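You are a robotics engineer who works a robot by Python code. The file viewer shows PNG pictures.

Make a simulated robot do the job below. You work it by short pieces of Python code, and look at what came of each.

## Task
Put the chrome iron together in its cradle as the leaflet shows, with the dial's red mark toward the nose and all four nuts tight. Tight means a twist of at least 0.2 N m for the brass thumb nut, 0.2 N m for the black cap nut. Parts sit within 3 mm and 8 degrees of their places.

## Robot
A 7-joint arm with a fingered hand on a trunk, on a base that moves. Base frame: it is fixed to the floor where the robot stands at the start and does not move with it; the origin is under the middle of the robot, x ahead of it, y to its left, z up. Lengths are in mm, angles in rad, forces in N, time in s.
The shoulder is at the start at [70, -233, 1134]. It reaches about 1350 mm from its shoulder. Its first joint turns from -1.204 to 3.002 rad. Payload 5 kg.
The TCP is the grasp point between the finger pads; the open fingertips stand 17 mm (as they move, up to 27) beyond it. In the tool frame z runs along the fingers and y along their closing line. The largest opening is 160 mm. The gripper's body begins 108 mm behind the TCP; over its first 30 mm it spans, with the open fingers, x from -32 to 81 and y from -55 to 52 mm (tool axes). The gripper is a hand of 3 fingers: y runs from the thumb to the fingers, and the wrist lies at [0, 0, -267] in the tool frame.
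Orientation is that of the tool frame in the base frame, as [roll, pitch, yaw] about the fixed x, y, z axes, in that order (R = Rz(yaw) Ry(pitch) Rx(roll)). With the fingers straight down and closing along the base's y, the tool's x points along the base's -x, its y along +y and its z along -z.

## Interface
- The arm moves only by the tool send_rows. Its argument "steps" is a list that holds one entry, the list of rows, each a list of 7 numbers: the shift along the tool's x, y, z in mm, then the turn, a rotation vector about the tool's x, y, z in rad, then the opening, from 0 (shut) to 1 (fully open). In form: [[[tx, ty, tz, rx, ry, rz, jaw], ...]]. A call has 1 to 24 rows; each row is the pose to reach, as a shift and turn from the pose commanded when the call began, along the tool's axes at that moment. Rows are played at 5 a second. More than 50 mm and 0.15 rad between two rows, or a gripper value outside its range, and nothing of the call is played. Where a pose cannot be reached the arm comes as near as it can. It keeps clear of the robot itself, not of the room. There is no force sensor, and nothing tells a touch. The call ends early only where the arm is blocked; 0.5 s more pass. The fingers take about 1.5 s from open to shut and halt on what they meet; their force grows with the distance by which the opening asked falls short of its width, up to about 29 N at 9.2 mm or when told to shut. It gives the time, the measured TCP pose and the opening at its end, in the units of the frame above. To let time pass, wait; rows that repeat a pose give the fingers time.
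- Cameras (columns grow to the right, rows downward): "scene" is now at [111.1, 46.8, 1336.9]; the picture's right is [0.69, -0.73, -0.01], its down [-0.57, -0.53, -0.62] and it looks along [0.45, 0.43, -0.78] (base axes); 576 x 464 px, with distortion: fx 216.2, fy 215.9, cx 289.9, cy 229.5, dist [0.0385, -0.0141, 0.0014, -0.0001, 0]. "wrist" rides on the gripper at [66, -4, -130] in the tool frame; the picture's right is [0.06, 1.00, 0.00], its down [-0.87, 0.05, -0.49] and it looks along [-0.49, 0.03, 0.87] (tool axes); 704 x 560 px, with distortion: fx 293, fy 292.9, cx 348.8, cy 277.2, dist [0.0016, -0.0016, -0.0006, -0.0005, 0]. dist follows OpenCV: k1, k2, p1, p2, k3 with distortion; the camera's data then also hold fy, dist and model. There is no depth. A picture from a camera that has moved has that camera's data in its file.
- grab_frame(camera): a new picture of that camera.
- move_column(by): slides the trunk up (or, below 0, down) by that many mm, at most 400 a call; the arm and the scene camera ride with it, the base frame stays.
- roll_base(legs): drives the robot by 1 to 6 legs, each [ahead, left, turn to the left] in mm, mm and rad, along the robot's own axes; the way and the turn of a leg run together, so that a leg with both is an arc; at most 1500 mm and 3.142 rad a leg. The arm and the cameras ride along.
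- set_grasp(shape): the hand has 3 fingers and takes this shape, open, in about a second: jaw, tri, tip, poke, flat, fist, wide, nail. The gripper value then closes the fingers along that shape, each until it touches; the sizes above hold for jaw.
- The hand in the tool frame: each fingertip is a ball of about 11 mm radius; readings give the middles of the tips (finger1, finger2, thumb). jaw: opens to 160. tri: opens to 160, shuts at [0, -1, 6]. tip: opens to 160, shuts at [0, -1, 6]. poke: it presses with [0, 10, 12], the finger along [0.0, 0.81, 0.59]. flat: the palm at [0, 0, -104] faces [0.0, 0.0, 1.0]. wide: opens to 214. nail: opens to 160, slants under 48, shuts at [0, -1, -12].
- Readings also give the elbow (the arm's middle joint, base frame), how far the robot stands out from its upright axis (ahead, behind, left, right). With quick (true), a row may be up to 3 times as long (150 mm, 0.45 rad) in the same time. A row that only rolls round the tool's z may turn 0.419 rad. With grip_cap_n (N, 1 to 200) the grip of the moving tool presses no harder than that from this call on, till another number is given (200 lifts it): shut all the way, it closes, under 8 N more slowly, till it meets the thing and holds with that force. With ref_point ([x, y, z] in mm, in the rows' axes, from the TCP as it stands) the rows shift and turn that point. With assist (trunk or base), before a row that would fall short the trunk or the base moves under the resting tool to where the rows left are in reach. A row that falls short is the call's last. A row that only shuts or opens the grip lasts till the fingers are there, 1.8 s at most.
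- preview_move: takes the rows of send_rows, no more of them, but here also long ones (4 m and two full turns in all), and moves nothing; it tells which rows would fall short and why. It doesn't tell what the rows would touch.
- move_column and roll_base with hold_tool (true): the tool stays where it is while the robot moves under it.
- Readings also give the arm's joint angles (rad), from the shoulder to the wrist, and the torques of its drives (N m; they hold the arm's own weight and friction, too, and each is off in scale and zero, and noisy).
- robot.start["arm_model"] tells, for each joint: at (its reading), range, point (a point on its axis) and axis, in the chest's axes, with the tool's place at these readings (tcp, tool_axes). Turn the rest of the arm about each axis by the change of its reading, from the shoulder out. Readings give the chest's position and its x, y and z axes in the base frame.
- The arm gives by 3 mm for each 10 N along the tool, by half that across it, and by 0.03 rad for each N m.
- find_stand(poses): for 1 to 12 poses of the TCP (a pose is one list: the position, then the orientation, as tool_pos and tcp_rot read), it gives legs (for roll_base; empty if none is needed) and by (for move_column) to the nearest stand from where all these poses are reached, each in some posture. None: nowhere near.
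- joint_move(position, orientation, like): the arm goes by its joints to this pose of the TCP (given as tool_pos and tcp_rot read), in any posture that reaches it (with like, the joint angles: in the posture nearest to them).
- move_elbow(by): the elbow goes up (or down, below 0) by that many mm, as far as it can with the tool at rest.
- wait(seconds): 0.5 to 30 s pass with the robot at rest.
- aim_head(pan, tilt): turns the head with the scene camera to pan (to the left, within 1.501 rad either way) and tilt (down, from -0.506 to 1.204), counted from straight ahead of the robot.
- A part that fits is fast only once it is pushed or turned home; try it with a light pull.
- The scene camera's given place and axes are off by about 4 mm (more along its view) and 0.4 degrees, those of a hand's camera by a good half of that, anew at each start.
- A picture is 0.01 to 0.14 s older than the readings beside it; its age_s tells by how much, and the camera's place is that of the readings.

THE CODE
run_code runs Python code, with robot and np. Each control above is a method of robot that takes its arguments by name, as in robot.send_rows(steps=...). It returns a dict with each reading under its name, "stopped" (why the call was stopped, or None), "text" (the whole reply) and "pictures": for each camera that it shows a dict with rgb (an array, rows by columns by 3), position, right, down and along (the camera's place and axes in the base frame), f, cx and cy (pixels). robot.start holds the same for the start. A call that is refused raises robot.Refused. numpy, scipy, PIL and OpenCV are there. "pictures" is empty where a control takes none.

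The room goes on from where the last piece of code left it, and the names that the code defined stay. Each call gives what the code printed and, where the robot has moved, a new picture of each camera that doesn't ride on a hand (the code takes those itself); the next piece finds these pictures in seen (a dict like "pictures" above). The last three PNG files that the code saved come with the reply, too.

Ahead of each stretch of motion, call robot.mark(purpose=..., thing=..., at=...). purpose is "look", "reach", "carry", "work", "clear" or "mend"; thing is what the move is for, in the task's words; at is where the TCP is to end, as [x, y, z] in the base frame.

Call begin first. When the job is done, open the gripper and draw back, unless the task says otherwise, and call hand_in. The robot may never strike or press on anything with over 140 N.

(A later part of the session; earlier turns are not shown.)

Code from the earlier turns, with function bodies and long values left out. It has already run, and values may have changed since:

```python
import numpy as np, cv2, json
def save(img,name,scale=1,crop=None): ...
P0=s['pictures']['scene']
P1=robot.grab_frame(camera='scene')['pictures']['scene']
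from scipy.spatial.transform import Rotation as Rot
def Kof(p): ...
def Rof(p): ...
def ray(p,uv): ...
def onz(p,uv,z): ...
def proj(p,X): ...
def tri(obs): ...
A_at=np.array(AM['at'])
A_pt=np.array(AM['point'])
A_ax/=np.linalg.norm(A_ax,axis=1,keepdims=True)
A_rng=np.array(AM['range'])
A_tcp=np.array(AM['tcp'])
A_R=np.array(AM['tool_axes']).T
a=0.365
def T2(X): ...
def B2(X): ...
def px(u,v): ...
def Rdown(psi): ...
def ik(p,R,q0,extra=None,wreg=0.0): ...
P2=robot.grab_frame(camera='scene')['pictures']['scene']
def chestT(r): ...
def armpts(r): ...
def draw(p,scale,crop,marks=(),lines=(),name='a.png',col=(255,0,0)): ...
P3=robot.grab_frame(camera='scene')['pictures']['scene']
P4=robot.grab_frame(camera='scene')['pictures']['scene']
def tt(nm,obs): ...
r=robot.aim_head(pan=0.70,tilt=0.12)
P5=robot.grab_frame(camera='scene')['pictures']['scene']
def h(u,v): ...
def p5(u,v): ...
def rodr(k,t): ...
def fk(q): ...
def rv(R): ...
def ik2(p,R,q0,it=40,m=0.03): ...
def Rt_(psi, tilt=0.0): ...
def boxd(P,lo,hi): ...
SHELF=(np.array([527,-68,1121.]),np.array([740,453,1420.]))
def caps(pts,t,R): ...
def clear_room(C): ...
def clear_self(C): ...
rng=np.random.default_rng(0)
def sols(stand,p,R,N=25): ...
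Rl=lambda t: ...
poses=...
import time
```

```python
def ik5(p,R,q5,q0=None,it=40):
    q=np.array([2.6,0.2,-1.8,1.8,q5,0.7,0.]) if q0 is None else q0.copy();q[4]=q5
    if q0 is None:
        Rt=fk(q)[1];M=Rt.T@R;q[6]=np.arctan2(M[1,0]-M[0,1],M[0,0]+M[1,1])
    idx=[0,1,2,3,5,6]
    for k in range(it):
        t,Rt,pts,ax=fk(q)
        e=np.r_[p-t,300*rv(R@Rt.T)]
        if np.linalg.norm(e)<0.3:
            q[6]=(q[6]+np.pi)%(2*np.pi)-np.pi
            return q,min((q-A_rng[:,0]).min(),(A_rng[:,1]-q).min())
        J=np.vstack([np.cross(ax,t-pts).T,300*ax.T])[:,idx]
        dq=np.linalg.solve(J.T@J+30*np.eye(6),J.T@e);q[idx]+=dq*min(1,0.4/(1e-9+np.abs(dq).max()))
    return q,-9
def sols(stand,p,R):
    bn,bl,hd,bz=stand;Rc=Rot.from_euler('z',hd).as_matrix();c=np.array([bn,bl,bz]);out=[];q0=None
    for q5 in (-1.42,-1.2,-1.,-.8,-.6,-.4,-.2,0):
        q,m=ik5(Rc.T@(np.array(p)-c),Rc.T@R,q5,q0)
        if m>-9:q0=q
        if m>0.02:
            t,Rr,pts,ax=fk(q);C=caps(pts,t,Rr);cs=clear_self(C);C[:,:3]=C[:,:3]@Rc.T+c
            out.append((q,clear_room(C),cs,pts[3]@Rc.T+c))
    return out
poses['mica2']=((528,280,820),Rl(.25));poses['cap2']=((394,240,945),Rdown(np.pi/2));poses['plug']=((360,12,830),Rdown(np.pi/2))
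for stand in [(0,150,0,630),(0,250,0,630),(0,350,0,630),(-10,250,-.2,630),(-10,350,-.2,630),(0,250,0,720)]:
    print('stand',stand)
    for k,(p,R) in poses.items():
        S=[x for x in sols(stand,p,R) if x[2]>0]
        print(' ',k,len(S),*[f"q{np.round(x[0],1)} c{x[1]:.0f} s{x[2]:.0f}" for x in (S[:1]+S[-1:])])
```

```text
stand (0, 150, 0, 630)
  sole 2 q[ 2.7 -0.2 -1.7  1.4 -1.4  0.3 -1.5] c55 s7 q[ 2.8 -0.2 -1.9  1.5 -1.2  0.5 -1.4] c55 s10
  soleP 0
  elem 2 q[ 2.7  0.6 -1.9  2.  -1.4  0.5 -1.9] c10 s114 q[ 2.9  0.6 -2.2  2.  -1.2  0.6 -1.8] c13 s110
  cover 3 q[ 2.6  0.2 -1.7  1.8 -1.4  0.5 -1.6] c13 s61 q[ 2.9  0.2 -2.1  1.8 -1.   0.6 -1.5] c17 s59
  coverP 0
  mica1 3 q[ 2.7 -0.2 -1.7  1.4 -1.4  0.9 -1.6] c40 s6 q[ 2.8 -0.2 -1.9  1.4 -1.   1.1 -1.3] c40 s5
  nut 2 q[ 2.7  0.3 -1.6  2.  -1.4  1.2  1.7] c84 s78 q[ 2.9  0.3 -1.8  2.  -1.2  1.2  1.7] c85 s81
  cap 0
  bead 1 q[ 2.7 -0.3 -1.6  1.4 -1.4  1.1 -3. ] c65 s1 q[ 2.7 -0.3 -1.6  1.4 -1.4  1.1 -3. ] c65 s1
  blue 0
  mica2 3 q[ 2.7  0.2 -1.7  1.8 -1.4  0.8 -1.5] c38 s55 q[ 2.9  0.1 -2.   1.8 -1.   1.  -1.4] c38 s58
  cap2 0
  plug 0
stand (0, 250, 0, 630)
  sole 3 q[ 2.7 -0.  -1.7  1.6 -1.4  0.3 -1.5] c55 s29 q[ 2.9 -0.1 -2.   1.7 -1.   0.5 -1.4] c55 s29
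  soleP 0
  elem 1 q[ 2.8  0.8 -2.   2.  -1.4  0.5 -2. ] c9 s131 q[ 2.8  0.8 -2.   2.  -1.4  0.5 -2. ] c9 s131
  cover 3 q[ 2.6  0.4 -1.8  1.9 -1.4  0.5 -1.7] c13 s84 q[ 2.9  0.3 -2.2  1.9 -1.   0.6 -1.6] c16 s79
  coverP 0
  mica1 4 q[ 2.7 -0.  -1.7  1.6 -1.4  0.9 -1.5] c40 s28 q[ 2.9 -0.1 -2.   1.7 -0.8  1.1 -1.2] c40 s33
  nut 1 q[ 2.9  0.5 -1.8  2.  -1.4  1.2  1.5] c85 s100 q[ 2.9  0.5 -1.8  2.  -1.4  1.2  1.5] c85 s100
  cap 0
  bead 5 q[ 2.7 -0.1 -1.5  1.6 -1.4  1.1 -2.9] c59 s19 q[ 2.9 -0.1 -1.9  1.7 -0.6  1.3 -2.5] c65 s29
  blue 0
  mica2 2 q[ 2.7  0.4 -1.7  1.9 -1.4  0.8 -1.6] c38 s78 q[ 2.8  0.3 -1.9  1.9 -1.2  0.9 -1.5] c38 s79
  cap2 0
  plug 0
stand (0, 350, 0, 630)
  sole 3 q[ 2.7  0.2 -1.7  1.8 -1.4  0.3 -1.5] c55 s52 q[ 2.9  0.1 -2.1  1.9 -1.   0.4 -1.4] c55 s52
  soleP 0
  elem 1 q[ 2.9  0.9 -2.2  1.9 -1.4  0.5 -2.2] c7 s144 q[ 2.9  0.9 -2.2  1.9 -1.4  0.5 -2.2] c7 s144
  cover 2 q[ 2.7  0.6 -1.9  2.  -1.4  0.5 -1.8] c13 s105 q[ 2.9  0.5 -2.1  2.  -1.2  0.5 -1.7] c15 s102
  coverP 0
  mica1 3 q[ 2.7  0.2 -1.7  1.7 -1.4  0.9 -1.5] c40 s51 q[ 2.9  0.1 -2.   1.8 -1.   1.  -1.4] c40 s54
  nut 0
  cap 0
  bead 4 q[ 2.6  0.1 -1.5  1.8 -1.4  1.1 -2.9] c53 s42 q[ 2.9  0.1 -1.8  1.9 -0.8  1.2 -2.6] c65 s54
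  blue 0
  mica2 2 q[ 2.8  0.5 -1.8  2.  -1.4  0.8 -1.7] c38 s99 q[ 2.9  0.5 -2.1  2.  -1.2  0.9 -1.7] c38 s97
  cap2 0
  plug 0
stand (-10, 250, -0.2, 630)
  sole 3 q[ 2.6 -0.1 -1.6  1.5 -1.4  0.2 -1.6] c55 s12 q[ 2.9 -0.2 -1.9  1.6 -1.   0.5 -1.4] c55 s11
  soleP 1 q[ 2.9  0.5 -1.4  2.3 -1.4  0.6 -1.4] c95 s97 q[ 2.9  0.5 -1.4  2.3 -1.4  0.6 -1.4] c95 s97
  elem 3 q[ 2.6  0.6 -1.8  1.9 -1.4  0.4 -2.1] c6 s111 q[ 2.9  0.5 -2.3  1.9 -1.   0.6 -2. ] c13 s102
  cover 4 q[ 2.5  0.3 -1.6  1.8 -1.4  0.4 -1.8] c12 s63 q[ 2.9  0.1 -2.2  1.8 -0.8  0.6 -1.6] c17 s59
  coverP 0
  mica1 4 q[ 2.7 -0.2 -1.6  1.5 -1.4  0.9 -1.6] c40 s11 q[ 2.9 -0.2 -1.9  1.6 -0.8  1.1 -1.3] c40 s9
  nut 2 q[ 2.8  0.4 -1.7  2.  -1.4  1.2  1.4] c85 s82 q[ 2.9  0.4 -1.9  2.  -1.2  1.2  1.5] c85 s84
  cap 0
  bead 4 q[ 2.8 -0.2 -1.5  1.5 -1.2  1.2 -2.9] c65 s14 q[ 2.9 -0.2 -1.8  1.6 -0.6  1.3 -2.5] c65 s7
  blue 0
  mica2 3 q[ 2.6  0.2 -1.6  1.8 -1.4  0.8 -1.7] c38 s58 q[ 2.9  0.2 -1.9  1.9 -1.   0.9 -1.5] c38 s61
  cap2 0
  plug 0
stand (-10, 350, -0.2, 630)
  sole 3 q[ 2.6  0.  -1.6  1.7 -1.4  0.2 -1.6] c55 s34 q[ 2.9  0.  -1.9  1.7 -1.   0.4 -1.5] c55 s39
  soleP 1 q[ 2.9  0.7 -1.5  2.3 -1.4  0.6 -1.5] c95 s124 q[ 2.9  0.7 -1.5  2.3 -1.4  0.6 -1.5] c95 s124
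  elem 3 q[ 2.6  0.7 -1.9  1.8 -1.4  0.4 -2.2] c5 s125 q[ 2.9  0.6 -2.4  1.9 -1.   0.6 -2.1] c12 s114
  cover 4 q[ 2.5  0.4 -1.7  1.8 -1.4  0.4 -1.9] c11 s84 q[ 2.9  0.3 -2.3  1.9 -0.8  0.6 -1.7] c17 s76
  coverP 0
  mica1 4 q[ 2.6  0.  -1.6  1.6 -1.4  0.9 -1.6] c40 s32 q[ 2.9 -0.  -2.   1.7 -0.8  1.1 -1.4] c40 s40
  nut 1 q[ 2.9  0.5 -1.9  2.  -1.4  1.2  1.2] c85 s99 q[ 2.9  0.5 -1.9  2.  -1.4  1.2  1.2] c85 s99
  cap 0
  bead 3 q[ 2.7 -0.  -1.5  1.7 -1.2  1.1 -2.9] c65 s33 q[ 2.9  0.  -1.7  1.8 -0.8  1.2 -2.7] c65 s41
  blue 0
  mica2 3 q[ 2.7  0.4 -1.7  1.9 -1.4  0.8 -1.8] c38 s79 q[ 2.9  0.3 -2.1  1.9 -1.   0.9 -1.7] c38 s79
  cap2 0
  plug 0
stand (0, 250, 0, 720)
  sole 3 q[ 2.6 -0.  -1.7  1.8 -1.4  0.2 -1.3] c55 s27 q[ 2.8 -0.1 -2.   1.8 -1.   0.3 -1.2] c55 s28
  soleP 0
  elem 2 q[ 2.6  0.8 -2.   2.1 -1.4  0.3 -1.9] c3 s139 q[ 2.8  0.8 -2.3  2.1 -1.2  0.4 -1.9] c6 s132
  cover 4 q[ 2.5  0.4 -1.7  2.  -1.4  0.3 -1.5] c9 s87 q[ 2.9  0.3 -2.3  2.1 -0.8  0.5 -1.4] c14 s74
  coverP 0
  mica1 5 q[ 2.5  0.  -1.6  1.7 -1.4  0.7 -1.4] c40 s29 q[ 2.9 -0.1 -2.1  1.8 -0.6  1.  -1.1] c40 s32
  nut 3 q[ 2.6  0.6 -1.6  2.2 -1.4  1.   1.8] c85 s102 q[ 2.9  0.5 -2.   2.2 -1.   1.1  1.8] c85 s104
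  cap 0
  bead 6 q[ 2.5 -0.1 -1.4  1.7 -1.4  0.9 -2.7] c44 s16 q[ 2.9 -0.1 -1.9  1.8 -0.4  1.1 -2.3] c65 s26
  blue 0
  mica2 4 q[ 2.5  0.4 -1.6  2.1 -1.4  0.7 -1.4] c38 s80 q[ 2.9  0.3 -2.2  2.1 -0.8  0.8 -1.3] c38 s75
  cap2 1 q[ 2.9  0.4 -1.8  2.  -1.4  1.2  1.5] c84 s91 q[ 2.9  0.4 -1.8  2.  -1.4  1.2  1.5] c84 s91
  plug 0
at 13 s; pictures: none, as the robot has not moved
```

```python
SH=np.array([65.3,-228.5,1.8]);UA=np.array([39.6,0,-561.4]);FA=np.array([-36.,0,-424.3]);L5=94.2;L6=266.7
RT0=np.array([[0,1,0],[1,0,0],[0,0,-1.]])
_q4=np.linspace(0.18,2.8,400)
def Rym(t): # about -y
    c,s_=np.cos(t),np.sin(t);R=np.zeros(np.shape(t)+(3,3));R[...,0,0]=c;R[...,2,2]=c;R[...,1,1]=1;R[...,0,2]=-s_;R[...,2,0]=s_;return R
def Rxm(t):
    c,s_=np.cos(t),np.sin(t);R=np.zeros(np.shape(t)+(3,3));R[...,1,1]=c;R[...,2,2]=c;R[...,0,0]=1;R[...,1,2]=s_;R[...,2,1]=-s_;return R
def Rzm(t):
    c,s_=np.cos(t),np.sin(t);R=np.zeros(np.shape(t)+(3,3));R[...,0,0]=c;R[...,1,1]=c;R[...,2,2]=1;R[...,0,1]=s_;R[...,1,0]=-s_;return R
_v=np.einsum('nji,j->ni',Rym(_q4),UA)+FA; _d=np.linalg.norm(_v,axis=1)
G7=np.linspace(-np.pi,np.pi,240,endpoint=False);G6=np.linspace(-2.0,2.0,41)
_M=np.einsum('aji,bkj->abik',Rzm(G7),Rym(G6))  # Rz^T Ry^T
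def ikall(p,R):
    R7=R@RT0.T;W=p-R[:,2]*L6
    X5=_M[...,0]@R7.T;Z5=_M[...,2]@R7.T
    V=W+Z5*L5-SH;d=np.linalg.norm(V,axis=-1)
    f=(V*X5).sum(-1)-np.interp(d,_d[::-1],_v[::-1,0]);f[(d>_d[0])|(d<_d[-1])]=np.nan
    i,j=np.nonzero(f[:,:-1]*f[:,1:]<0)
    if len(i)==0: return np.zeros((0,7)),np.zeros((0,3)),np.zeros((0,3))
    q7=G7[i];q6=G6[j]+0.1*f[i,j]/(f[i,j]-f[i,j+1])
    R5=R7@Rzm(-q7)@Rym(-q6);P5=W+R5[...,2]*L5;V=P5-SH;d=np.linalg.norm(V,axis=1)
    q4=np.interp(d,_d[::-1],_q4[::-1]);vz=np.interp(d,_d[::-1],_v[::-1,2])
    x4=R5[...,0];z4=V-(V*x4).sum(1)[:,None]*x4;z4*=np.sign(vz)[:,None]/np.linalg.norm(z4,axis=1)[:,None]
    R4=np.stack([x4,np.cross(z4,x4),z4],-1);M=R4.transpose(0,2,1)@R5;q5=np.arctan2(M[:,1,2],M[:,1,1])
    R3=R4@Rym(-q4);z3=R3[...,2];q2=np.arcsin(np.clip(z3[:,1],-1,1));q1=np.arctan2(-z3[:,0],z3[:,2])
    M=(Rym(q1)@Rxm(q2)).transpose(0,2,1)@R3;q3=np.arctan2(M[:,0,1],M[:,0,0])
    wr=lambda x,c=0:(x-c+np.pi)%(2*np.pi)-np.pi+c
    Q=np.c_[wr(q1,.9),q2,q3,q4,q5,q6,q7];Q2=np.c_[wr(q1+np.pi,.9),np.pi-q2,wr(q3+np.pi),q4,q5,q6,q7]
    E=SH+R3@UA
    return np.vstack([Q,Q2]),np.vstack([E,E]),np.vstack([P5,P5])
t,R,_,_=fk(A_at);Q,E,P5_=ikall(t,R);print(Q[np.argmin(np.abs(Q-A_at).sum(1))],A_at)
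def evalpose(stand,p,R,br=None,j7=True):
    bn,bl,hd,bz=stand;Rc=Rzm(-hd);c=np.array([bn,bl,bz]);p=np.array(p,float)
    Q,E,P5=ikall(Rc.T@(p-c),Rc.T@R)
    n_=7 if j7 else 6
    m=np.minimum(Q-A_rng[:,0],A_rng[:,1]-Q)[:,:n_].min(1)
    k=m>0
    if br==0:k&=Q[:,1]<1.57
    if br==1:k&=Q[:,1]>1.57
    Q,E,P5,m=Q[k],E[k],P5[k],m[k]
    if len(Q)==0: return Q,m,m,m,E
    W=Rc.T@(p-R[:,2]*L6-c);u=np.linspace(0,1,8)[None,:,None]
    P=np.concatenate([SH+(E-SH)[:,None]*u[:,3:],E[:,None]+(P5-E)[:,None]*u,P5[:,None]+(W-P5)[:,None]*u],1)
    rr=np.r_[np.full(5,72),np.linspace(60,46,8),np.linspace(46,40,8)]
    cs=np.minimum(boxd(P,np.array([-120,-150,-700.]),np.array([130,230,90.]))-rr,np.linalg.norm(P-[40,0,230],axis=-1)-110-rr).min(1)
    P=P@Rc.T+c
    cr=np.minimum(np.minimum(boxd(P,*SHELF),732-P[...,0]),boxd(P,np.array([316,-226,770.]),np.array([740,610,860.])))-rr
    return Q,m,cr.min(1),cs,E@Rc.T+c
def score(stand,p,R,br=None):
    Q,m,cr,cs,E=evalpose(stand,p,R,br,False)
    if len(Q)==0:return -1,None
    sc=np.minimum(m,np.minimum(cr/50,cs/100));i=sc.argmax();return sc[i],Q[i]
t0=time.time();res=[]
for hd in (-1.2,-.9,-.6,-.3,0,.3):
  for bl in (0,150,300,450,600,750):
    M=np.array([[score((0,bl,hd,z),*poses[k],0)[0] for z in (620,700,780,860,940)] for k in poses])
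    res.append((M.max(1).min(),M.min(0).max(),hd,bl,M))
print(time.time()-t0,list(poses))
res.sort(key=lambda x:-x[0])
for x in res[:12]: print(np.round(x[:4],2),x[4].max(1).round(2),x[4].argmax(1))
```

```text
[-0.598  2.554  0.736  1.494 -1.484  0.757  0.602] [-0.595  2.56   0.718  1.499 -1.462  0.769  0.612]
5.6809892654418945 ['sole', 'soleP', 'elem', 'cover', 'coverP', 'mica1', 'nut', 'cap', 'bead', 'blue', 'mica2', 'cap2', 'plug']
[  0.25   0.16  -0.9  600.  ] [0.39 0.39 0.31 0.33 0.38 0.35 0.42 0.39 0.37 0.25 0.53 0.39 0.35] [0 0 0 0 2 1 3 4 2 4 3 4 4]
[  0.2    0.01  -0.6  450.  ] [0.34 0.25 0.26 0.29 0.2  0.33 0.31 0.32 0.32 0.2  0.42 0.3  0.27] [1 0 0 0 2 1 2 4 2 4 2 4 3]
[  0.19   0.17  -1.2  600.  ] [0.25 0.53 0.27 0.28 0.48 0.19 0.43 0.44 0.26 0.33 0.34 0.42 0.45] [0 0 1 1 2 1 3 4 1 4 1 4 4]
[  0.18   0.12  -0.9  750.  ] [0.55 0.49 0.22 0.34 0.43 0.47 0.38 0.31 0.38 0.18 0.55 0.38 0.25] [2 1 0 0 3 3 4 4 2 4 4 4 4]
[  0.18   0.11  -0.9  450.  ] [0.23 0.34 0.33 0.31 0.36 0.18 0.4  0.41 0.22 0.32 0.42 0.4  0.4 ] [0 0 0 0 2 1 3 4 1 4 2 4 3]
[  0.17   0.02  -0.6  600.  ] [0.46 0.19 0.2  0.29 0.17 0.44 0.33 0.25 0.36 0.23 0.41 0.28 0.21] [2 1 0 0 2 3 3 4 2 1 2 4 4]
[  0.15   0.09  -0.6  750.  ] [0.45 0.26 0.16 0.28 0.29 0.41 0.25 0.15 0.29 0.35 0.42 0.23 0.21] [2 2 1 0 4 3 3 4 2 4 4 4 1]
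[  0.09   0.09  -1.2  750.  ] [0.35 0.62 0.24 0.3  0.57 0.28 0.45 0.4  0.37 0.09 0.4  0.44 0.36] [0 1 2 1 3 1 4 4 2 4 3 4 4]
[  0.06   0.05  -0.6  300.  ] [0.13 0.19 0.27 0.3  0.25 0.11 0.34 0.31 0.06 0.32 0.39 0.36 0.3 ] [0 0 0 0 2 1 2 4 2 3 3 4 2]
[  0.05   0.05   0.   750.  ] [0.11 0.07 0.29 0.19 0.17 0.12 0.18 0.26 0.05 0.51 0.16 0.11 0.45] [2 2 1 2 3 2 3 4 2 4 4 4 4]
[  0.03  -0.11  -0.3  750.  ] [0.34 0.12 0.29 0.2  0.11 0.3  0.12 0.17 0.19 0.52 0.26 0.03 0.37] [1 2 1 0 4 2 4 4 1 4 4 4 4]
[ -0.1  -0.1  -1.2 450. ] [ 0.03  0.45  0.27  0.22  0.42 -0.1   0.37  0.4  -0.03  0.43  0.26  0.34  0.48] [1 0 1 0 2 2 2 4 0 4 1 3 4]
at 13 s; pictures: none, as the robot has not moved
```

```python
t0=time.time();res=[]
for hd in (-.6,-.3,0,.3,.6):
  for bl in (450,600,750,900,1050):
    M=np.array([[score((0,bl,hd,z),*poses[k],1)[0] for z in (620,700,780,860,940)] for k in poses])
    res.append((M.max(1).min(),M.min(0).max(),hd,bl,M))
res.sort(key=lambda x:-x[0])
for x in res[:6]: print(np.round(x[:4],2),x[4].max(1).round(2),x[4].argmax(1))
res=[]
for hd in (-1.1,-1.,-.9,-.8,-.7):
  for bl in (500,560,620,680):
    M=np.array([[score((0,bl,hd,z),*poses[k],0)[0] for z in (660,700,740,780,820)] for k in poses])
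    res.append((M.max(1).min(),M.min(0).max(),hd,bl,M))
res.sort(key=lambda x:-x[1])
for x in res[:8]: j=x[4].min(0).argmax();print(np.round(x[:4],2),j,x[4][:,j].round(2))
for uv in [(540,270),(550,160),(570,130)]:
    d=ray(P2,uv)[0];print([T2(P2['position']+d*L).round(0).tolist() for L in (600,800,1000,1300)])
```

```text
[  0.12   0.04  -0.3  900.  ] [0.31 0.43 0.12 0.18 0.42 0.21 0.26 0.16 0.15 0.27 0.38 0.19 0.28] [2 1 3 1 4 4 4 4 2 4 4 4 4]
[  0.11  -1.     0.   900.  ] [0.34 0.27 0.16 0.18 0.26 0.2  0.22 0.13 0.11 0.38 0.38 0.14 0.27] [1 3 3 1 4 2 4 4 1 4 4 4 4]
[  0.1  -1.    0.  750. ] [0.24 0.24 0.12 0.23 0.23 0.13 0.18 0.1  0.11 0.32 0.23 0.1  0.22] [1 1 1 0 3 1 3 4 1 4 3 4 4]
[   0.1     0.05    0.   1050.  ] [0.43 0.36 0.32 0.18 0.3  0.29 0.27 0.19 0.1  0.48 0.39 0.14 0.34] [1 4 1 2 4 4 4 4 2 4 4 4 4]
[   0.03    0.03   -0.3  1050.  ] [0.46 0.59 0.2  0.16 0.45 0.32 0.27 0.17 0.19 0.03 0.38 0.16 0.28] [2 4 4 2 4 4 4 4 3 4 4 4 4]
[  0.01  -1.    -0.3  750.  ] [0.09 0.36 0.1  0.18 0.3  0.06 0.28 0.15 0.01 0.29 0.26 0.17 0.28] [2 0 2 0 2 4 4 4 2 4 4 4 4]
[  0.21   0.21  -1.1  620.  ] 4 [0.24 0.26 0.23 0.24 0.48 0.21 0.41 0.3  0.29 0.21 0.42 0.31 0.37]
[  0.24   0.2   -1.   560.  ] 3 [0.25 0.2  0.24 0.26 0.41 0.23 0.36 0.24 0.29 0.21 0.45 0.24 0.34]
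[  0.21   0.19  -1.1  560.  ] 2 [0.22 0.3  0.3  0.29 0.4  0.2  0.33 0.19 0.26 0.2  0.39 0.2  0.34]
[  0.18   0.18  -1.   620.  ] 4 [0.3  0.22 0.21 0.24 0.46 0.27 0.41 0.29 0.33 0.18 0.49 0.28 0.34]
[  0.2    0.18  -1.   500.  ] 2 [0.21 0.22 0.28 0.27 0.39 0.19 0.34 0.18 0.24 0.24 0.41 0.18 0.31]
[  0.25   0.16  -0.9  500.  ] 2 [0.25 0.18 0.25 0.27 0.33 0.24 0.31 0.16 0.27 0.19 0.43 0.19 0.28]
[  0.22   0.16  -0.9  560.  ] 3 [0.31 0.16 0.21 0.25 0.35 0.29 0.36 0.2  0.32 0.19 0.48 0.21 0.31]
[  0.18   0.16  -0.8  680.  ] 3 [0.53 0.24 0.16 0.24 0.31 0.41 0.29 0.19 0.38 0.16 0.44 0.18 0.2 ]
[[-56.0, -671.0, 1295.0], [-109.0, -860.0, 1257.0], [-161.0, -1049.0, 1219.0], [-240.0, -1333.0, 1162.0]]
[[-54.0, -677.0, 1487.0], [-106.0, -868.0, 1513.0], [-158.0, -1060.0, 1540.0], [-236.0, -1347.0, 1579.0]]
[[-70.0, -665.0, 1531.0], [-127.0, -852.0, 1572.0], [-184.0, -1039.0, 1613.0], [-270.0, -1320.0, 1674.0]]
at 13 s; pictures: none, as the robot has not moved
```

```python
FIN=(0,570,-1.0,735);MID=(0,280,-a,735)
def fk0(q):
    R1=Rym(q[0])@Rxm(q[1])@Rzm(q[2]);E=SH+R1@UA;R4=R1@Rym(q[3]);P5=E+R4@FA;R5=R4@Rxm(q[4]);W=P5-R5[:,2]*L5
    R7=R5@Rym(q[5])@Rzm(q[6]);return W-R7[:,2]*L6,R7@RT0,E,P5,W
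def totab(st,X): return np.array(X)@Rzm(-st[2]).T+[st[0],st[1],st[3]]
for p,R in [((310,200,1330),Rl(1.57)),((430,200,1280),Rl(1.57)),((400,200,1280),Rl(1.3)),((330,200,1250),Rl(1.3)),((330,200,1150),Rl(1.0))]:
    Q,m,cr,cs,E=evalpose(FIN,p,R,0);o=np.argsort(-np.minimum(m,cs/100))[:1]
    print(p,len(Q),Q[o],m[o],cs[o],E[o])
qA=np.array(r['joint angles'])
```

```text
(310, 200, 1330) 12 [[ 2.445  0.752 -1.077  1.953 -0.882  0.093 -2.199]] [0.522] [172.268] [[-315.539  -23.844 1081.784]]
(430, 200, 1280) 17 [[ 2.321  0.592 -1.092  1.945 -0.855 -0.103 -2.251]] [0.569] [152.49] [[-210.945  -50.388 1081.009]]
(400, 200, 1280) 15 [[ 2.495  0.589 -1.201  1.805 -0.974  0.251 -2.251]] [0.472] [150.583] [[-241.409    2.288 1134.36 ]]
(330, 200, 1250) 11 [[ 2.503  0.719 -1.176  1.942 -0.972  0.289 -2.199]] [0.464] [167.644] [[-307.533   -6.984 1104.513]]
(330, 200, 1150) 9 [[ 2.518  0.675 -1.237  1.961 -1.103  0.478 -2.225]] [0.363] [161.806] [[-287.606   -0.148 1119.185]]
at 13 s; pictures: none, as the robot has not moved
```

```python
for st in [FIN,(0,540,-.95,735)]:
  for k,(p,R) in poses.items():
    Q,m,cr,cs,E=evalpose(st,p,R,0,False)
    if len(Q)==0: print(k,'none');continue
    o=np.argsort(Q[:,4])[[0,-1]]
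    print(k,len(Q),*[f"q{Q[i].round(2)} c{cr[i]:.0f} s{cs[i]:.0f}" for i in o])
Q,m,cr,cs,E=evalpose(FIN,(330,200,1250),Rl(1.3),0);qB=Q[np.argmax(m)]
for u in np.linspace(0,1,11):
    q=qA+(qB-qA)*u;t,R,E,P5,W=fk0(q);print(round(u,1),totab(MID,t).round(0),totab(MID,E).round(0),totab(MID,W).round(0),R[:,2].round(2))
```

```text
sole 16 q[ 2.18 -0.22 -1.13  1.77 -1.37 -0.09 -1.96] c54 s59 q[ 2.93 -0.15 -1.85  1.85 -0.33  0.26 -1.57] c55 s10
soleP 7 q[ 1.99  0.48 -0.97  2.22 -1.42  0.17 -2.17] c199 s149 q[ 2.93  0.49 -2.18  2.26 -0.3   0.31 -2.02] c199 s146
elem 33 q[ 1.99  0.12 -1.35  1.27 -1.45  0.21 -2.88] c-11 s108 q[ 2.62 -0.09 -2.56  1.46  0.03  0.75 -2.04] c18 s67
cover 31 q[ 2.03 -0.01 -1.22  1.58 -1.46  0.12 -2.41] c-0 s89 q[ 2.96 -0.28 -2.49  1.71  0.3   0.56 -1.62] c16 s-9
coverP 11 q[ 2.35  0.44 -1.26  1.92 -1.38  0.55 -2.33] c232 s132 q[ 2.96  0.4  -2.1   1.99 -0.47  0.77 -2.07] c232 s136
mica1 17 q[ 2.4  -0.2  -1.29  1.72 -1.37  0.63 -1.99] c40 s53 q[ 2.95 -0.16 -1.85  1.81 -0.32  0.9  -1.57] c40 s8
nut 17 q[ 2.49  0.19 -1.68  1.82 -1.4   0.89  0.65] c94 s97 q[ 2.96  0.03 -2.32  1.9  -0.35  1.12  1.07] c94 s54
cap 19 q[ 2.72  0.12 -1.99  1.56 -1.44  1.13  0.26] c93 s91 q[ 2.97  0.03 -2.37  1.67 -0.61  1.32  0.73] c93 s55
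bead 14 q[ 2.42 -0.19 -1.12  1.91 -1.43  0.84  2.93] c150 s54 q[ 2.94 -0.04 -1.65  1.98 -0.41  1.06 -3.01] c150 s32
blue 10 q[ 2.42  0.18 -2.27  1.25 -1.45  0.93 -0.18] c94 s99 q[ 2.55  0.1  -2.55  1.35 -1.04  1.12  0.05] c109 s89
mica2 21 q[ 2.29  0.05 -1.44  1.74 -1.38  0.56 -2.28] c38 s83 q[ 2.96 -0.11 -2.28  1.84 -0.05  0.86 -1.75] c38 s23
cap2 14 q[ 2.71  0.11 -1.78  1.65 -1.43  1.13  0.5 ] c93 s90 q[ 2.96  0.07 -2.12  1.74 -0.76  1.29  0.84] c93 s61
plug 17 q[ 2.49  0.3  -1.94  1.67 -1.44  0.86  0.26] c129 s111 q[ 2.86  0.07 -2.56  1.78 -0.49  1.12  0.68] c129 s75
sole 16 q[ 2.19 -0.23 -1.13  1.77 -1.41 -0.1  -1.91] c54 s58 q[ 2.96 -0.16 -1.86  1.86 -0.34  0.26 -1.52] c55 s6
soleP 5 q[ 2.15  0.55 -1.12  2.28 -1.28  0.2  -2.07] c199 s151 q[ 2.9   0.54 -2.07  2.3  -0.43  0.3  -1.96] c199 s151
elem 29 q[ 2.03  0.18 -1.41  1.37 -1.4   0.25 -2.78] c-9 s112 q[ 2.66 -0.05 -2.54  1.53 -0.03  0.72 -2.04] c17 s72
cover 28 q[ 2.06  0.01 -1.25  1.63 -1.44  0.13 -2.33] c0 s90 q[ 2.96 -0.24 -2.45  1.75  0.21  0.55 -1.62] c15 s-2
coverP 9 q[ 2.36  0.45 -1.24  1.97 -1.4   0.55 -2.25] c232 s133 q[ 2.93  0.44 -2.01  2.02 -0.59  0.75 -2.04] c232 s140
mica1 17 q[ 2.4  -0.21 -1.27  1.72 -1.39  0.62 -1.94] c40 s52 q[ 2.96 -0.16 -1.85  1.81 -0.33  0.9  -1.52] c40 s7
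nut 15 q[ 2.46  0.22 -1.61  1.86 -1.45  0.87  0.73] c94 s100 q[ 2.96  0.07 -2.26  1.94 -0.43  1.1   1.1 ] c94 s65
cap 15 q[ 2.72  0.16 -1.94  1.61 -1.46  1.12  0.34] c93 s96 q[ 2.96  0.08 -2.3   1.71 -0.76  1.3   0.71] c93 s66
bead 14 q[ 2.46 -0.18 -1.15  1.91 -1.36  0.87  3.01] c150 s54 q[ 2.96 -0.05 -1.64  1.98 -0.38  1.07 -2.93] c150 s29
blue 10 q[ 2.46  0.26 -2.25  1.37 -1.43  0.9  -0.08] c102 s108 q[ 2.61  0.15 -2.56  1.46 -0.98  1.09  0.16] c118 s95
mica2 19 q[ 2.32  0.07 -1.44  1.78 -1.36  0.57 -2.2 ] c38 s84 q[ 2.96 -0.08 -2.24  1.87 -0.11  0.85 -1.73] c38 s29
cap2 13 q[ 2.71  0.14 -1.73  1.69 -1.45  1.11  0.58] c93 s93 q[ 2.96  0.1  -2.08  1.77 -0.8   1.29  0.89] c93 s67
plug 15 q[ 2.55  0.33 -1.98  1.76 -1.38  0.89  0.37] c129 s116 q[ 2.9   0.1  -2.55  1.84 -0.49  1.11  0.73] c129 s79
0.0 [ 595. -349.  780.] [ 154. -330. 1120.] [ 593. -349. 1046.] [ 0. -0. -1.]
0.1 [ 487. -468.  876.] [ -13. -361. 1129.] [ 427. -457. 1135.] [ 0.23  0.04 -0.97]
0.2 [ 384. -546.  911.] [-153. -387. 1075.] [ 269. -536. 1152.] [ 0.42  0.12 -0.9 ]
0.3 [ 326. -587.  902.] [-241. -415.  979.] [ 162. -588. 1112.] [ 0.57  0.22 -0.79]
0.4 [ 331. -591.  884.] [-263. -447.  872.] [ 128. -613. 1055.] [ 0.68  0.35 -0.64]
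0.5 [ 389. -555.  892.] [-222. -480.  785.] [ 161. -606. 1021.] [ 0.73  0.49 -0.48]
0.6 [ 468. -473.  946.] [-137. -507.  747.] [ 232. -559. 1035.] [ 0.71  0.62 -0.33]
0.7 [ 532. -347. 1038.] [ -35. -518.  770.] [ 302. -465. 1100.] [ 0.65  0.73 -0.23]
0.8 [ 556. -182. 1142.] [  53. -503.  851.] [ 338. -327. 1193.] [ 0.57  0.8  -0.19]
0.9 [ 534.    2. 1220.] [ 101. -453.  972.] [ 327. -156. 1277.] [ 0.51  0.83 -0.21]
1.0 [ 485.  179. 1250.] [  95. -367. 1105.] [ 278.   26. 1321.] [ 0.52  0.81 -0.27]
at 13 s; pictures: none, as the robot has not moved
```

```python
robot.mark(purpose='look',thing='room for the elbow',at=[787,-385,774])
r=robot.aim_head(pan=-1.5,tilt=0.0)
P6=robot.grab_frame(camera='scene')['pictures']['scene']
save(P6['rgb'],'a.png',2)
```

```text
at 15 s; pictures: scene, a.png
```

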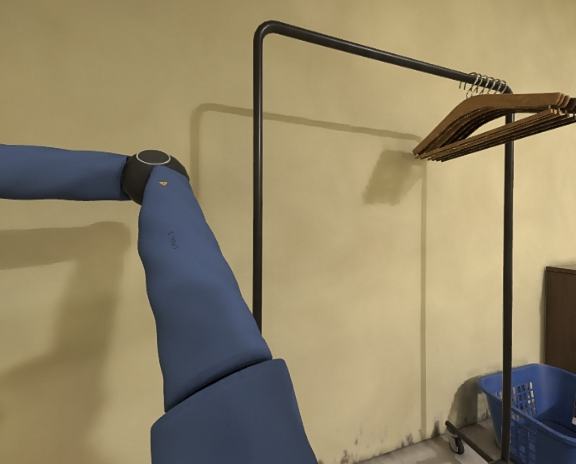

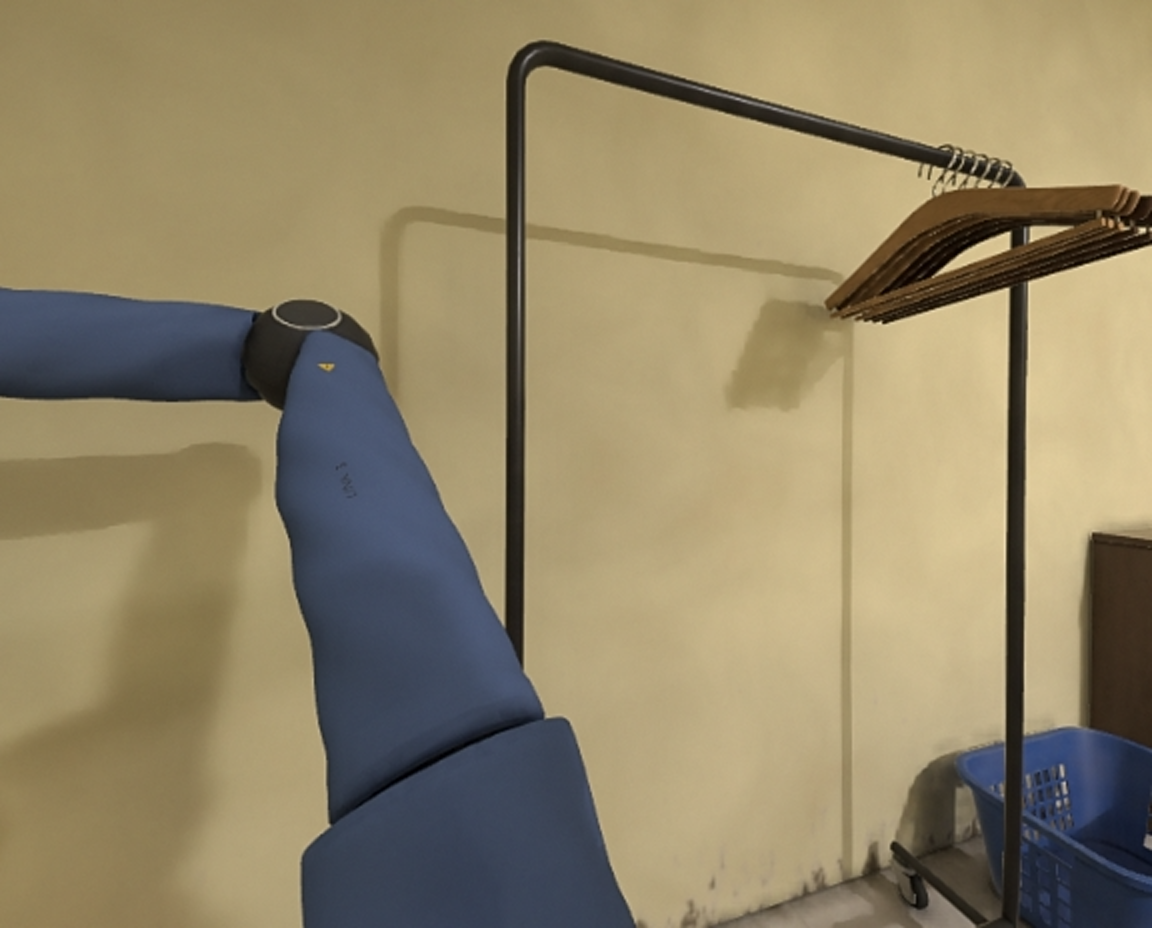

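```python
tt('rail corner',[(P2,(562,137)),(P6,(263,28))])
print('wheel',T2(onz(P6,(458,453),0)),'foot',T2(onz(P6,(506,461),90)))
print('wall',T2(onz(P6,[(370,459),(440,435)],0)))
for uv in [(565,100),(415,156)]:
    d=ray(P6,uv)[0];print([T2(P6['position']+d*L).round(0).tolist() for L in (800,900,1000,1100,1300)])
```

```text
rail corner [ -67.4 -665.7 1522.5] [[4.9, -1.2], [-2.1, 0.4]]
wheel [-1004.701  -850.803     0.   ] foot [-1065.666  -702.136    90.   ]
wall [[ -603.624  -943.05      0.   ]
 [-1008.587  -941.778     0.   ]]
[[-673.0, -392.0, 1295.0], [-760.0, -427.0, 1330.0], [-847.0, -462.0, 1365.0], [-934.0, -497.0, 1399.0], [-1108.0, -568.0, 1468.0]]
[[-535.0, -640.0, 1241.0], [-604.0, -706.0, 1269.0], [-674.0, -772.0, 1296.0], [-744.0, -838.0, 1324.0], [-883.0, -970.0, 1380.0]]
at 15 s; pictures: none, as the robot has not moved
```

```python
last=r
def legto(nl,hd_rel):
    x,y,hh=last['robot x, y, heading'];D=B2([nl[0],nl[1],0])[:2]-[x,y];th=hd_rel+a-hh
    c,s_=np.cos(hh+th/2),np.sin(hh+th/2);v=np.array([c*D[0]+s_*D[1],-s_*D[0]+c*D[1]])/np.sinc(th/2/np.pi)
    return [float(v[0]),float(v[1]),float(th)]
lg=legto((3,320),-a-0.15);print(lg)
robot.mark(purpose='reach',thing='stand for the iron assembly',at=B2([496,-403,774]).tolist())
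last=r=robot.roll_base(legs=[lg]);print(r['text']);print(T2(list(r['robot x, y, heading'][:2])+[0]),T2(r['tool_pos']))
P7=robot.grab_frame(camera='scene')['pictures']['scene']
```

```text
[-133.87319904663497, 288.5091214730637, -0.15100000000000002]
clock: 17.4
tool_pos: [608.8, -200.6, 772.0]
tcp_rot: [3.136, 0.002, 2.991]
opening: 159.9
shape: jaw
fingertips: [[14.7, 90.6, 6.1], [-14.4, 89.8, 6.1], [0.2, -92.0, 4.7]]
joint angles: [-0.599, 2.559, 0.717, 1.494, -1.461, 0.768, 0.607]
joint torques: [46.06, 19.87, 16.4, -9.58, -0.02, 0.02, -0.08]
elbow: [171.5, -269.8, 1116.2]
trunk travel left (down, up): [-125.0, 815.0]
robot x, y, heading: [-111.0, 299.8, -0.15]
stands out: [849.0, 280.0, 280.0, 629.0]
chest position: [-110.8, 295.6, 734.0]
chest axes: [[0.9888, -0.1489, -0.0044], [0.1489, 0.9888, 0.0046], [0.0036, -0.0052, 1.0]]
head pan, tilt: [-1.499, 0.0]
[  3.326 319.672   0.   ] [ 497.091 -404.696  772.   ]
at 17 s; pictures: scene
```

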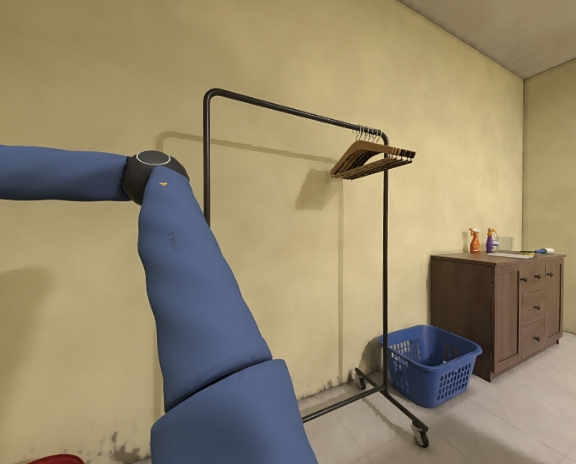

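```python
def posefromq(q):
    c,Rc=chestT(last);t,R,_,_=fk(q);return Rc@t+c,Rot.from_matrix(Rc@R).as_euler('xyz')
qA=np.array(last['joint angles'])
def curstand():
    c,Rc=chestT(last);ct=T2(c);return (ct[0],ct[1],np.arctan2(Rc[1,0],Rc[0,0])-a,ct[2])
st=curstand()
for u in np.linspace(0,1,11):
    q=qA+(qB-qA)*u;t,R,E,P5,W=fk0(q);print(round(u,1),totab(st,t).round(0),totab(st,E).round(0),totab(st,W).round(0))
qM=qA+(qB-qA)*0.47
pM,eM=posefromq(qM);pB,eB=posefromq(qB)
robot.mark(purpose='look',thing='leaflet',at=pB.tolist())
try:
    last=r=robot.joint_move(position=pM.tolist(),orientation=eM.tolist(),like=qM.tolist());print(r['text'],qM)
    if np.abs(np.array(r['joint angles'])-qM).max()<0.4:
        last=r=robot.joint_move(position=pB.tolist(),orientation=eB.tolist(),like=qB.tolist());print(r['text'],qB)
except robot.Refused as e: print('refused',e)
```

```text
0.0 [ 497. -397.  778.] [  64. -312. 1118.] [ 496. -396. 1045.]
0.1 [ 373. -498.  874.] [-106. -317. 1127.] [ 314. -478. 1134.]
0.2 [ 259. -560.  910.] [-248. -321. 1073.] [ 147. -533. 1150.]
0.3 [ 196. -592.  901.] [-339. -336.  978.] [  33. -568. 1111.]
0.4 [ 200. -596.  883.] [-366. -364.  870.] [  -4. -587. 1054.]
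0.5 [ 262. -568.  891.] [-331. -403.  784.] [  29. -585. 1019.]
0.6 [ 353. -500.  945.] [-250. -443.  746.] [ 107. -549. 1034.]
0.7 [ 436. -384. 1037.] [-151. -469.  769.] [ 190. -467. 1099.]
0.8 [ 483. -224. 1141.] [ -62. -466.  850.] [ 246. -335. 1192.]
0.9 [ 489.  -39. 1219.] [  -7. -424.  971.] [ 261. -165. 1276.]
1.0 [ 467.  143. 1249.] [  -1. -338. 1104.] [ 239.   23. 1320.]
clock: 24.9
tool_pos: [428.9, -456.8, 881.3]
tcp_rot: [-2.444, 0.806, -1.879]
opening: 160.0
shape: jaw
fingertips: [[14.7, 90.6, 6.1], [-14.4, 89.8, 6.1], [0.2, -92.0, 4.7]]
joint angles: [0.728, 1.871, -0.237, 1.751, -0.948, 0.654, -0.59]
joint torques: [11.63, 37.43, 20.71, -3.73, 2.64, 0.01, -0.08]
elbow: [-233.3, -463.9, 874.8]
trunk travel left (down, up): [-125.0, 815.0]
robot x, y, heading: [-111.5, 298.2, -0.152]
stands out: [732.0, 280.0, 280.0, 858.0]
chest position: [-112.7, 294.7, 734.5]
chest axes: [[0.9889, -0.1487, -0.0014], [0.1487, 0.9889, 0.0065], [0.0005, -0.0066, 1.0]]
head pan, tilt: [-1.499, 0.0] [ 0.859  1.694 -0.173  1.705 -1.231  0.543 -0.712]
refused it found no way there; nothing moved
at 25 s; pictures: scene
```

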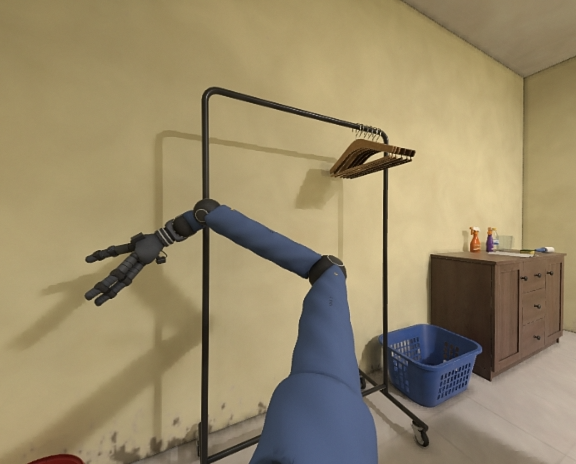

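```python
qA=np.array(last['joint angles'])
def dev(q0,q1):
    P=np.array([fk(q0+(q1-q0)*u)[0] for u in np.linspace(0,1,21)]);d=P[-1]-P[0];d/=np.linalg.norm(d)
    V=P-P[0];return np.linalg.norm(V-np.outer(V@d,d),axis=1).max(),min(P[0,2],P[-1,2])-P[:,2].min()
for u in (.4,.5,.6,.7,.8,.9,1):
    q=qA+(qB-qA)*u;print(u,q.round(2),np.round(dev(qA,q)),np.round(dev(q,qB+1e-6)))
def rows_to(p,R,n=1,jaw=1.0,p0=None,R0=None):
    p0=np.array(last['tool_pos']) if p0 is None else p0
    R0=Rot.from_euler('xyz',last['tcp_rot']).as_matrix() if R0 is None else R0
    d=R0.T@(np.array(p)-p0);w_=rv(R0.T@R)
    return [list(map(float,np.r_[d*u,w_*u,jaw])) for u in np.linspace(0,1,n+1)[1:]]
pB,eB=posefromq(qB)
pv=robot.preview_move(steps=[rows_to(pB,Rot.from_euler('xyz',eB).as_matrix(),8)]);print(pv)
```

```text
0.4 [ 1.44  1.41 -0.61  1.83 -0.96  0.51 -1.23] [20.  0.] [71.  0.]
0.5 [ 1.62  1.29 -0.71  1.85 -0.96  0.47 -1.39] [32.  0.] [51.  0.]
0.6 [ 1.79  1.18 -0.8   1.87 -0.96  0.44 -1.56] [48.  0.] [33.  0.]
0.7 [ 1.97  1.06 -0.89  1.88 -0.97  0.4  -1.72] [67.  0.] [19.  0.]
0.8 [ 2.15  0.95 -0.99  1.9  -0.97  0.36 -1.88] [89.  0.] [8. 0.]
0.9 [ 2.33  0.83 -1.08  1.92 -0.97  0.33 -2.04] [113.   0.] [2. 0.]
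1 [ 2.5   0.72 -1.18  1.94 -0.97  0.29 -2.2 ] [137.   0.] [0. 0.]
{'stopped': None, 'text': 'every row is in reach\nfingertips at the last pose, as now bent (base frame): [[452.0, 245.0, 1259.0], [447.0, 239.0, 1230.0], [312.0, 361.0, 1243.0]]', 'every row is in reach': '', 'fingertips at the last pose, as now bent (base frame)': [[452.0, 245.0, 1259.0], [447.0, 239.0, 1230.0], [312.0, 361.0, 1243.0]], 'pictures': {}}
at 25 s; pictures: scene
```

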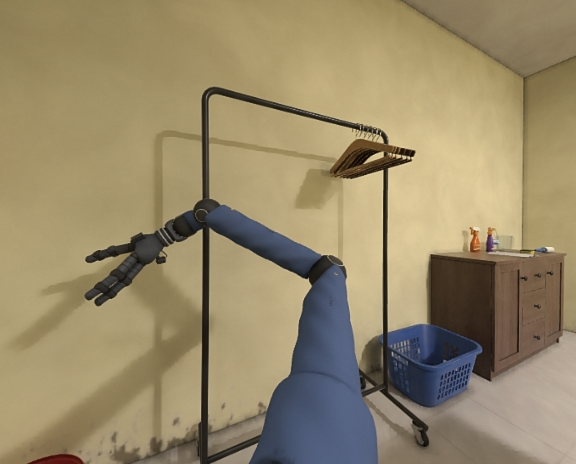

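```python
robot.mark(purpose='look',thing='leaflet',at=pB.tolist())
done=False
for u in (.8,.7,.6,.5,.4,.3):
    q=qA+(qB-qA)*u;pM,eM=posefromq(q)
    try:
        last=r=robot.joint_move(position=pM.tolist(),orientation=eM.tolist(),like=q.tolist());print(u,r['text'],q);break
    except robot.Refused as e: print(u,'refused',e)
```

```text
0.8 refused it found no way there; nothing moved
0.7 clock: 28.8
tool_pos: [512.6, 13.7, 1161.8]
tcp_rot: [-1.759, -0.559, -0.601]
opening: 160.0
shape: jaw
fingertips: [[14.7, 90.6, 6.1], [-14.4, 89.8, 6.1], [0.2, -92.0, 4.7]]
joint angles: [0.148, 2.464, 0.133, 1.923, 0.518, 0.496, -1.152]
joint torques: [17.25, 26.23, 12.7, -13.75, 1.79, -1.53, -0.18]
elbow: [-160.4, -280.2, 1174.0]
trunk travel left (down, up): [-125.0, 815.0]
robot x, y, heading: [-111.5, 298.2, -0.152]
stands out: [727.0, 280.0, 280.0, 683.0]
chest position: [-111.2, 295.1, 733.9]
chest axes: [[0.9889, -0.1487, -0.0018], [0.1487, 0.9889, 0.0046], [0.0011, -0.0048, 1.0]]
head pan, tilt: [-1.499, 0.0] [ 1.97   1.064 -0.894  1.885 -0.965  0.399 -1.716]
at 29 s; pictures: scene
```

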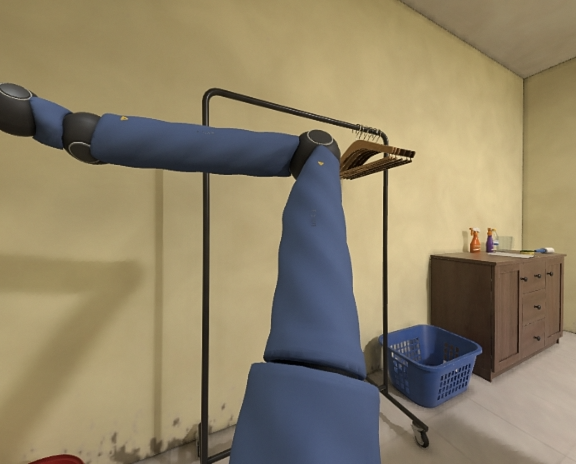

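```python
pts,t,ax=armpts(last);print(t,last['tool_pos'],pts[3],last['elbow'])
Ra=Rzm(-a)
def asifstand(st,p,R):
    Rc=Rzm(-st[2]);c,Rn=chestT(last);return Rn@(Rc.T@(np.array(p)-[st[0],st[1],st[3]]))+c,Rn@Rc.T@R
for k in ['sole','cover','mica1','nut','cap','soleP']:
    p,R=asifstand(FIN,*poses[k]);pv=robot.preview_move(steps=[rows_to(p,R,3)]);print(k,pv['text'],'\n')
ps=[list(B2(p))+list(Rot.from_matrix(Ra@R).as_euler('xyz')) for k,(p,R) in poses.items() if k!='cap2']
fs=robot.find_stand(poses=[[float(x) for x in p] for p in ps]);print(fs['text'])
```

```text
[ 507.778   20.584 1165.914] [512.6, 13.7, 1161.8] [-161.086 -280.722 1175.665] [-160.4, -280.2, 1174.0]
sole would fall short: row 2, 3 (row 2: joint 2 at its end (1 is at the shoulder); short by 87.0 mm and 0.14 rad; another posture of the arm reaches the last pose; with assist the robot looks for a place from which the rows are in reach)
fingertips at the last pose, as now bent (base frame): [[461.0, 684.0, 879.0], [447.0, 668.0, 857.0], [317.0, 796.0, 868.0]] 

cover would fall short: row 2, 3 (row 2: joint 2 at its end (1 is at the shoulder); short by 39.0 mm and 0.07 rad; another posture of the arm reaches the last pose; with assist the robot looks for a place from which the rows are in reach)
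fingertips at the last pose, as now bent (base frame): [[651.0, 521.0, 835.0], [634.0, 502.0, 819.0], [505.0, 632.0, 828.0]] 

mica1 would fall short: row 2, 3 (row 2: joint 2 at its end (1 is at the shoulder); short by 71.0 mm and 0.14 rad; another posture of the arm reaches the last pose; with assist the robot looks for a place from which the rows are in reach)
fingertips at the last pose, as now bent (base frame): [[372.0, 591.0, 814.0], [353.0, 569.0, 808.0], [226.0, 700.0, 812.0]] 

nut would fall short: row 2, 3 (row 2: joint 2 at its end (1 is at the shoulder); short by 52.0 mm and 0.262 rad; another posture of the arm reaches the last pose; with assist the robot looks for a place from which the rows are in reach)
fingertips at the last pose, as now bent (base frame): [[351.0, 393.0, 826.0], [371.0, 416.0, 826.0], [498.0, 284.0, 827.0]] 

cap would fall short: row 2, 3 (row 2: joint 2, 5 at its end (1 is at the shoulder); short by 39.0 mm and 0.262 rad; another posture of the arm reaches the last pose; with assist the robot looks for a place from which the rows are in reach)
fingertips at the last pose, as now bent (base frame): [[404.0, 347.0, 936.0], [423.0, 370.0, 936.0], [550.0, 238.0, 937.0]] 

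soleP every row is in reach
fingertips at the last pose, as now bent (base frame): [[513.0, 290.0, 889.0], [500.0, 274.0, 867.0], [370.0, 402.0, 879.0]] 

legs: []
by: 0.0
at 29 s; pictures: scene
```

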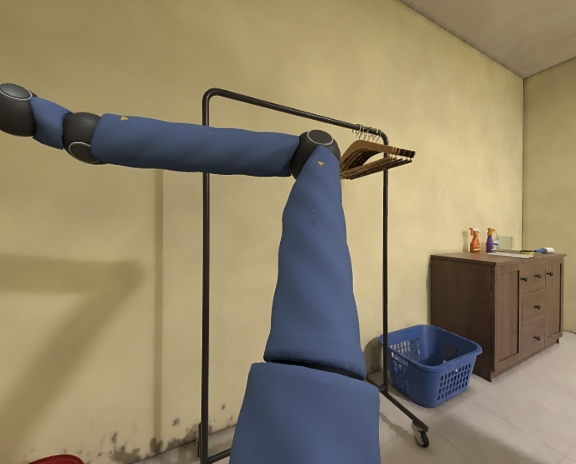

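```python
def curT(): return np.array(last['tool_pos']),Rot.from_euler('xyz',last['tcp_rot']).as_matrix()
def rows_poses(PS,jaw=1.0):
    p0,R0=curT();out=[];prev=np.zeros(3)
    for p,R in PS:
        w_=rv(R0.T@R);out.append(list(map(float,np.r_[R0.T@(p-p0),w_,jaw])))
    return out
def TQ(q):
    c,Rc=chestT(last);t,R,_,_=fk(q);return Rc@t+c,Rc@R
qN=np.array(last['joint angles'])
p,R=curT();print('tips',[T2(p+R@np.array(x)).round(0) for x in last['fingertips']])
goal=asifstand(FIN,(420,300,1000),Rl(.5))
print(robot.preview_move(steps=[rows_poses([goal])])['text'])
for qS in [np.array([.3,1.57,0.3,1.9,0,.5,-1.]),np.array([1.,1.57,-.3,1.7,-1.,.5,-.7]),np.array([.5,1.3,0.1,1.9,-.5,.5,-.7]),np.array([1.2,1.3,-.5,1.6,-.5,.5,-.7]),np.array([1.,1.57,-.3,1.2,-.5,.5,-.7])]:
    PS=[TQ(qN+(qS-qN)*u) for u in np.linspace(0,1,9)[1:]]+[TQ(qS+(qB-qS)*u) for u in np.linspace(0,1,11)[1:]]+[goal]
    print(qS,T2(TQ(qS)[0]).round(0),robot.preview_move(steps=[rows_poses(PS)])['text'].split('\n')[0])
```

```text
tips [array([ 509., -226., 1093.]), array([ 495., -205., 1078.]), array([ 475., -119., 1238.])]
would fall short: row 1 (row 1: joint 2 at its end (1 is at the shoulder); short by 107.0 mm and 0.297 rad; another posture of the arm reaches the last pose; with assist the robot looks for a place from which the rows are in reach)
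fingertips at the last pose, as now bent (base frame): [[449.0, 383.0, 999.0], [431.0, 363.0, 985.0], [303.0, 493.0, 992.0]]
[ 0.3   1.57  0.3   1.9   0.    0.5  -1.  ] [ 348. -411. 1142.] would fall short: row 19 (row 19: joint 2 at its end (1 is at the shoulder); short by 143.0 mm and 0.419 rad; another posture of the arm reaches the last pose; with assist the robot looks for a place from which the rows are in reach)
[ 1.    1.57 -0.3   1.7  -1.    0.5  -0.7 ] [ 321. -581.  926.] would fall short: row 19 (row 19: joint 2 at its end (1 is at the shoulder); short by 144.0 mm and 0.419 rad; another posture of the arm reaches the last pose; with assist the robot looks for a place from which the rows are in reach)
[ 0.5  1.3  0.1  1.9 -0.5  0.5 -0.7] [ 434. -437.  937.] every row is in reach
[ 1.2  1.3 -0.5  1.6 -0.5  0.5 -0.7] [ 466. -556. 1060.] every row is in reach
[ 1.    1.57 -0.3   1.2  -0.5   0.5  -0.7 ] [ 161. -882. 1088.] every row is in reach
at 29 s; pictures: scene
```

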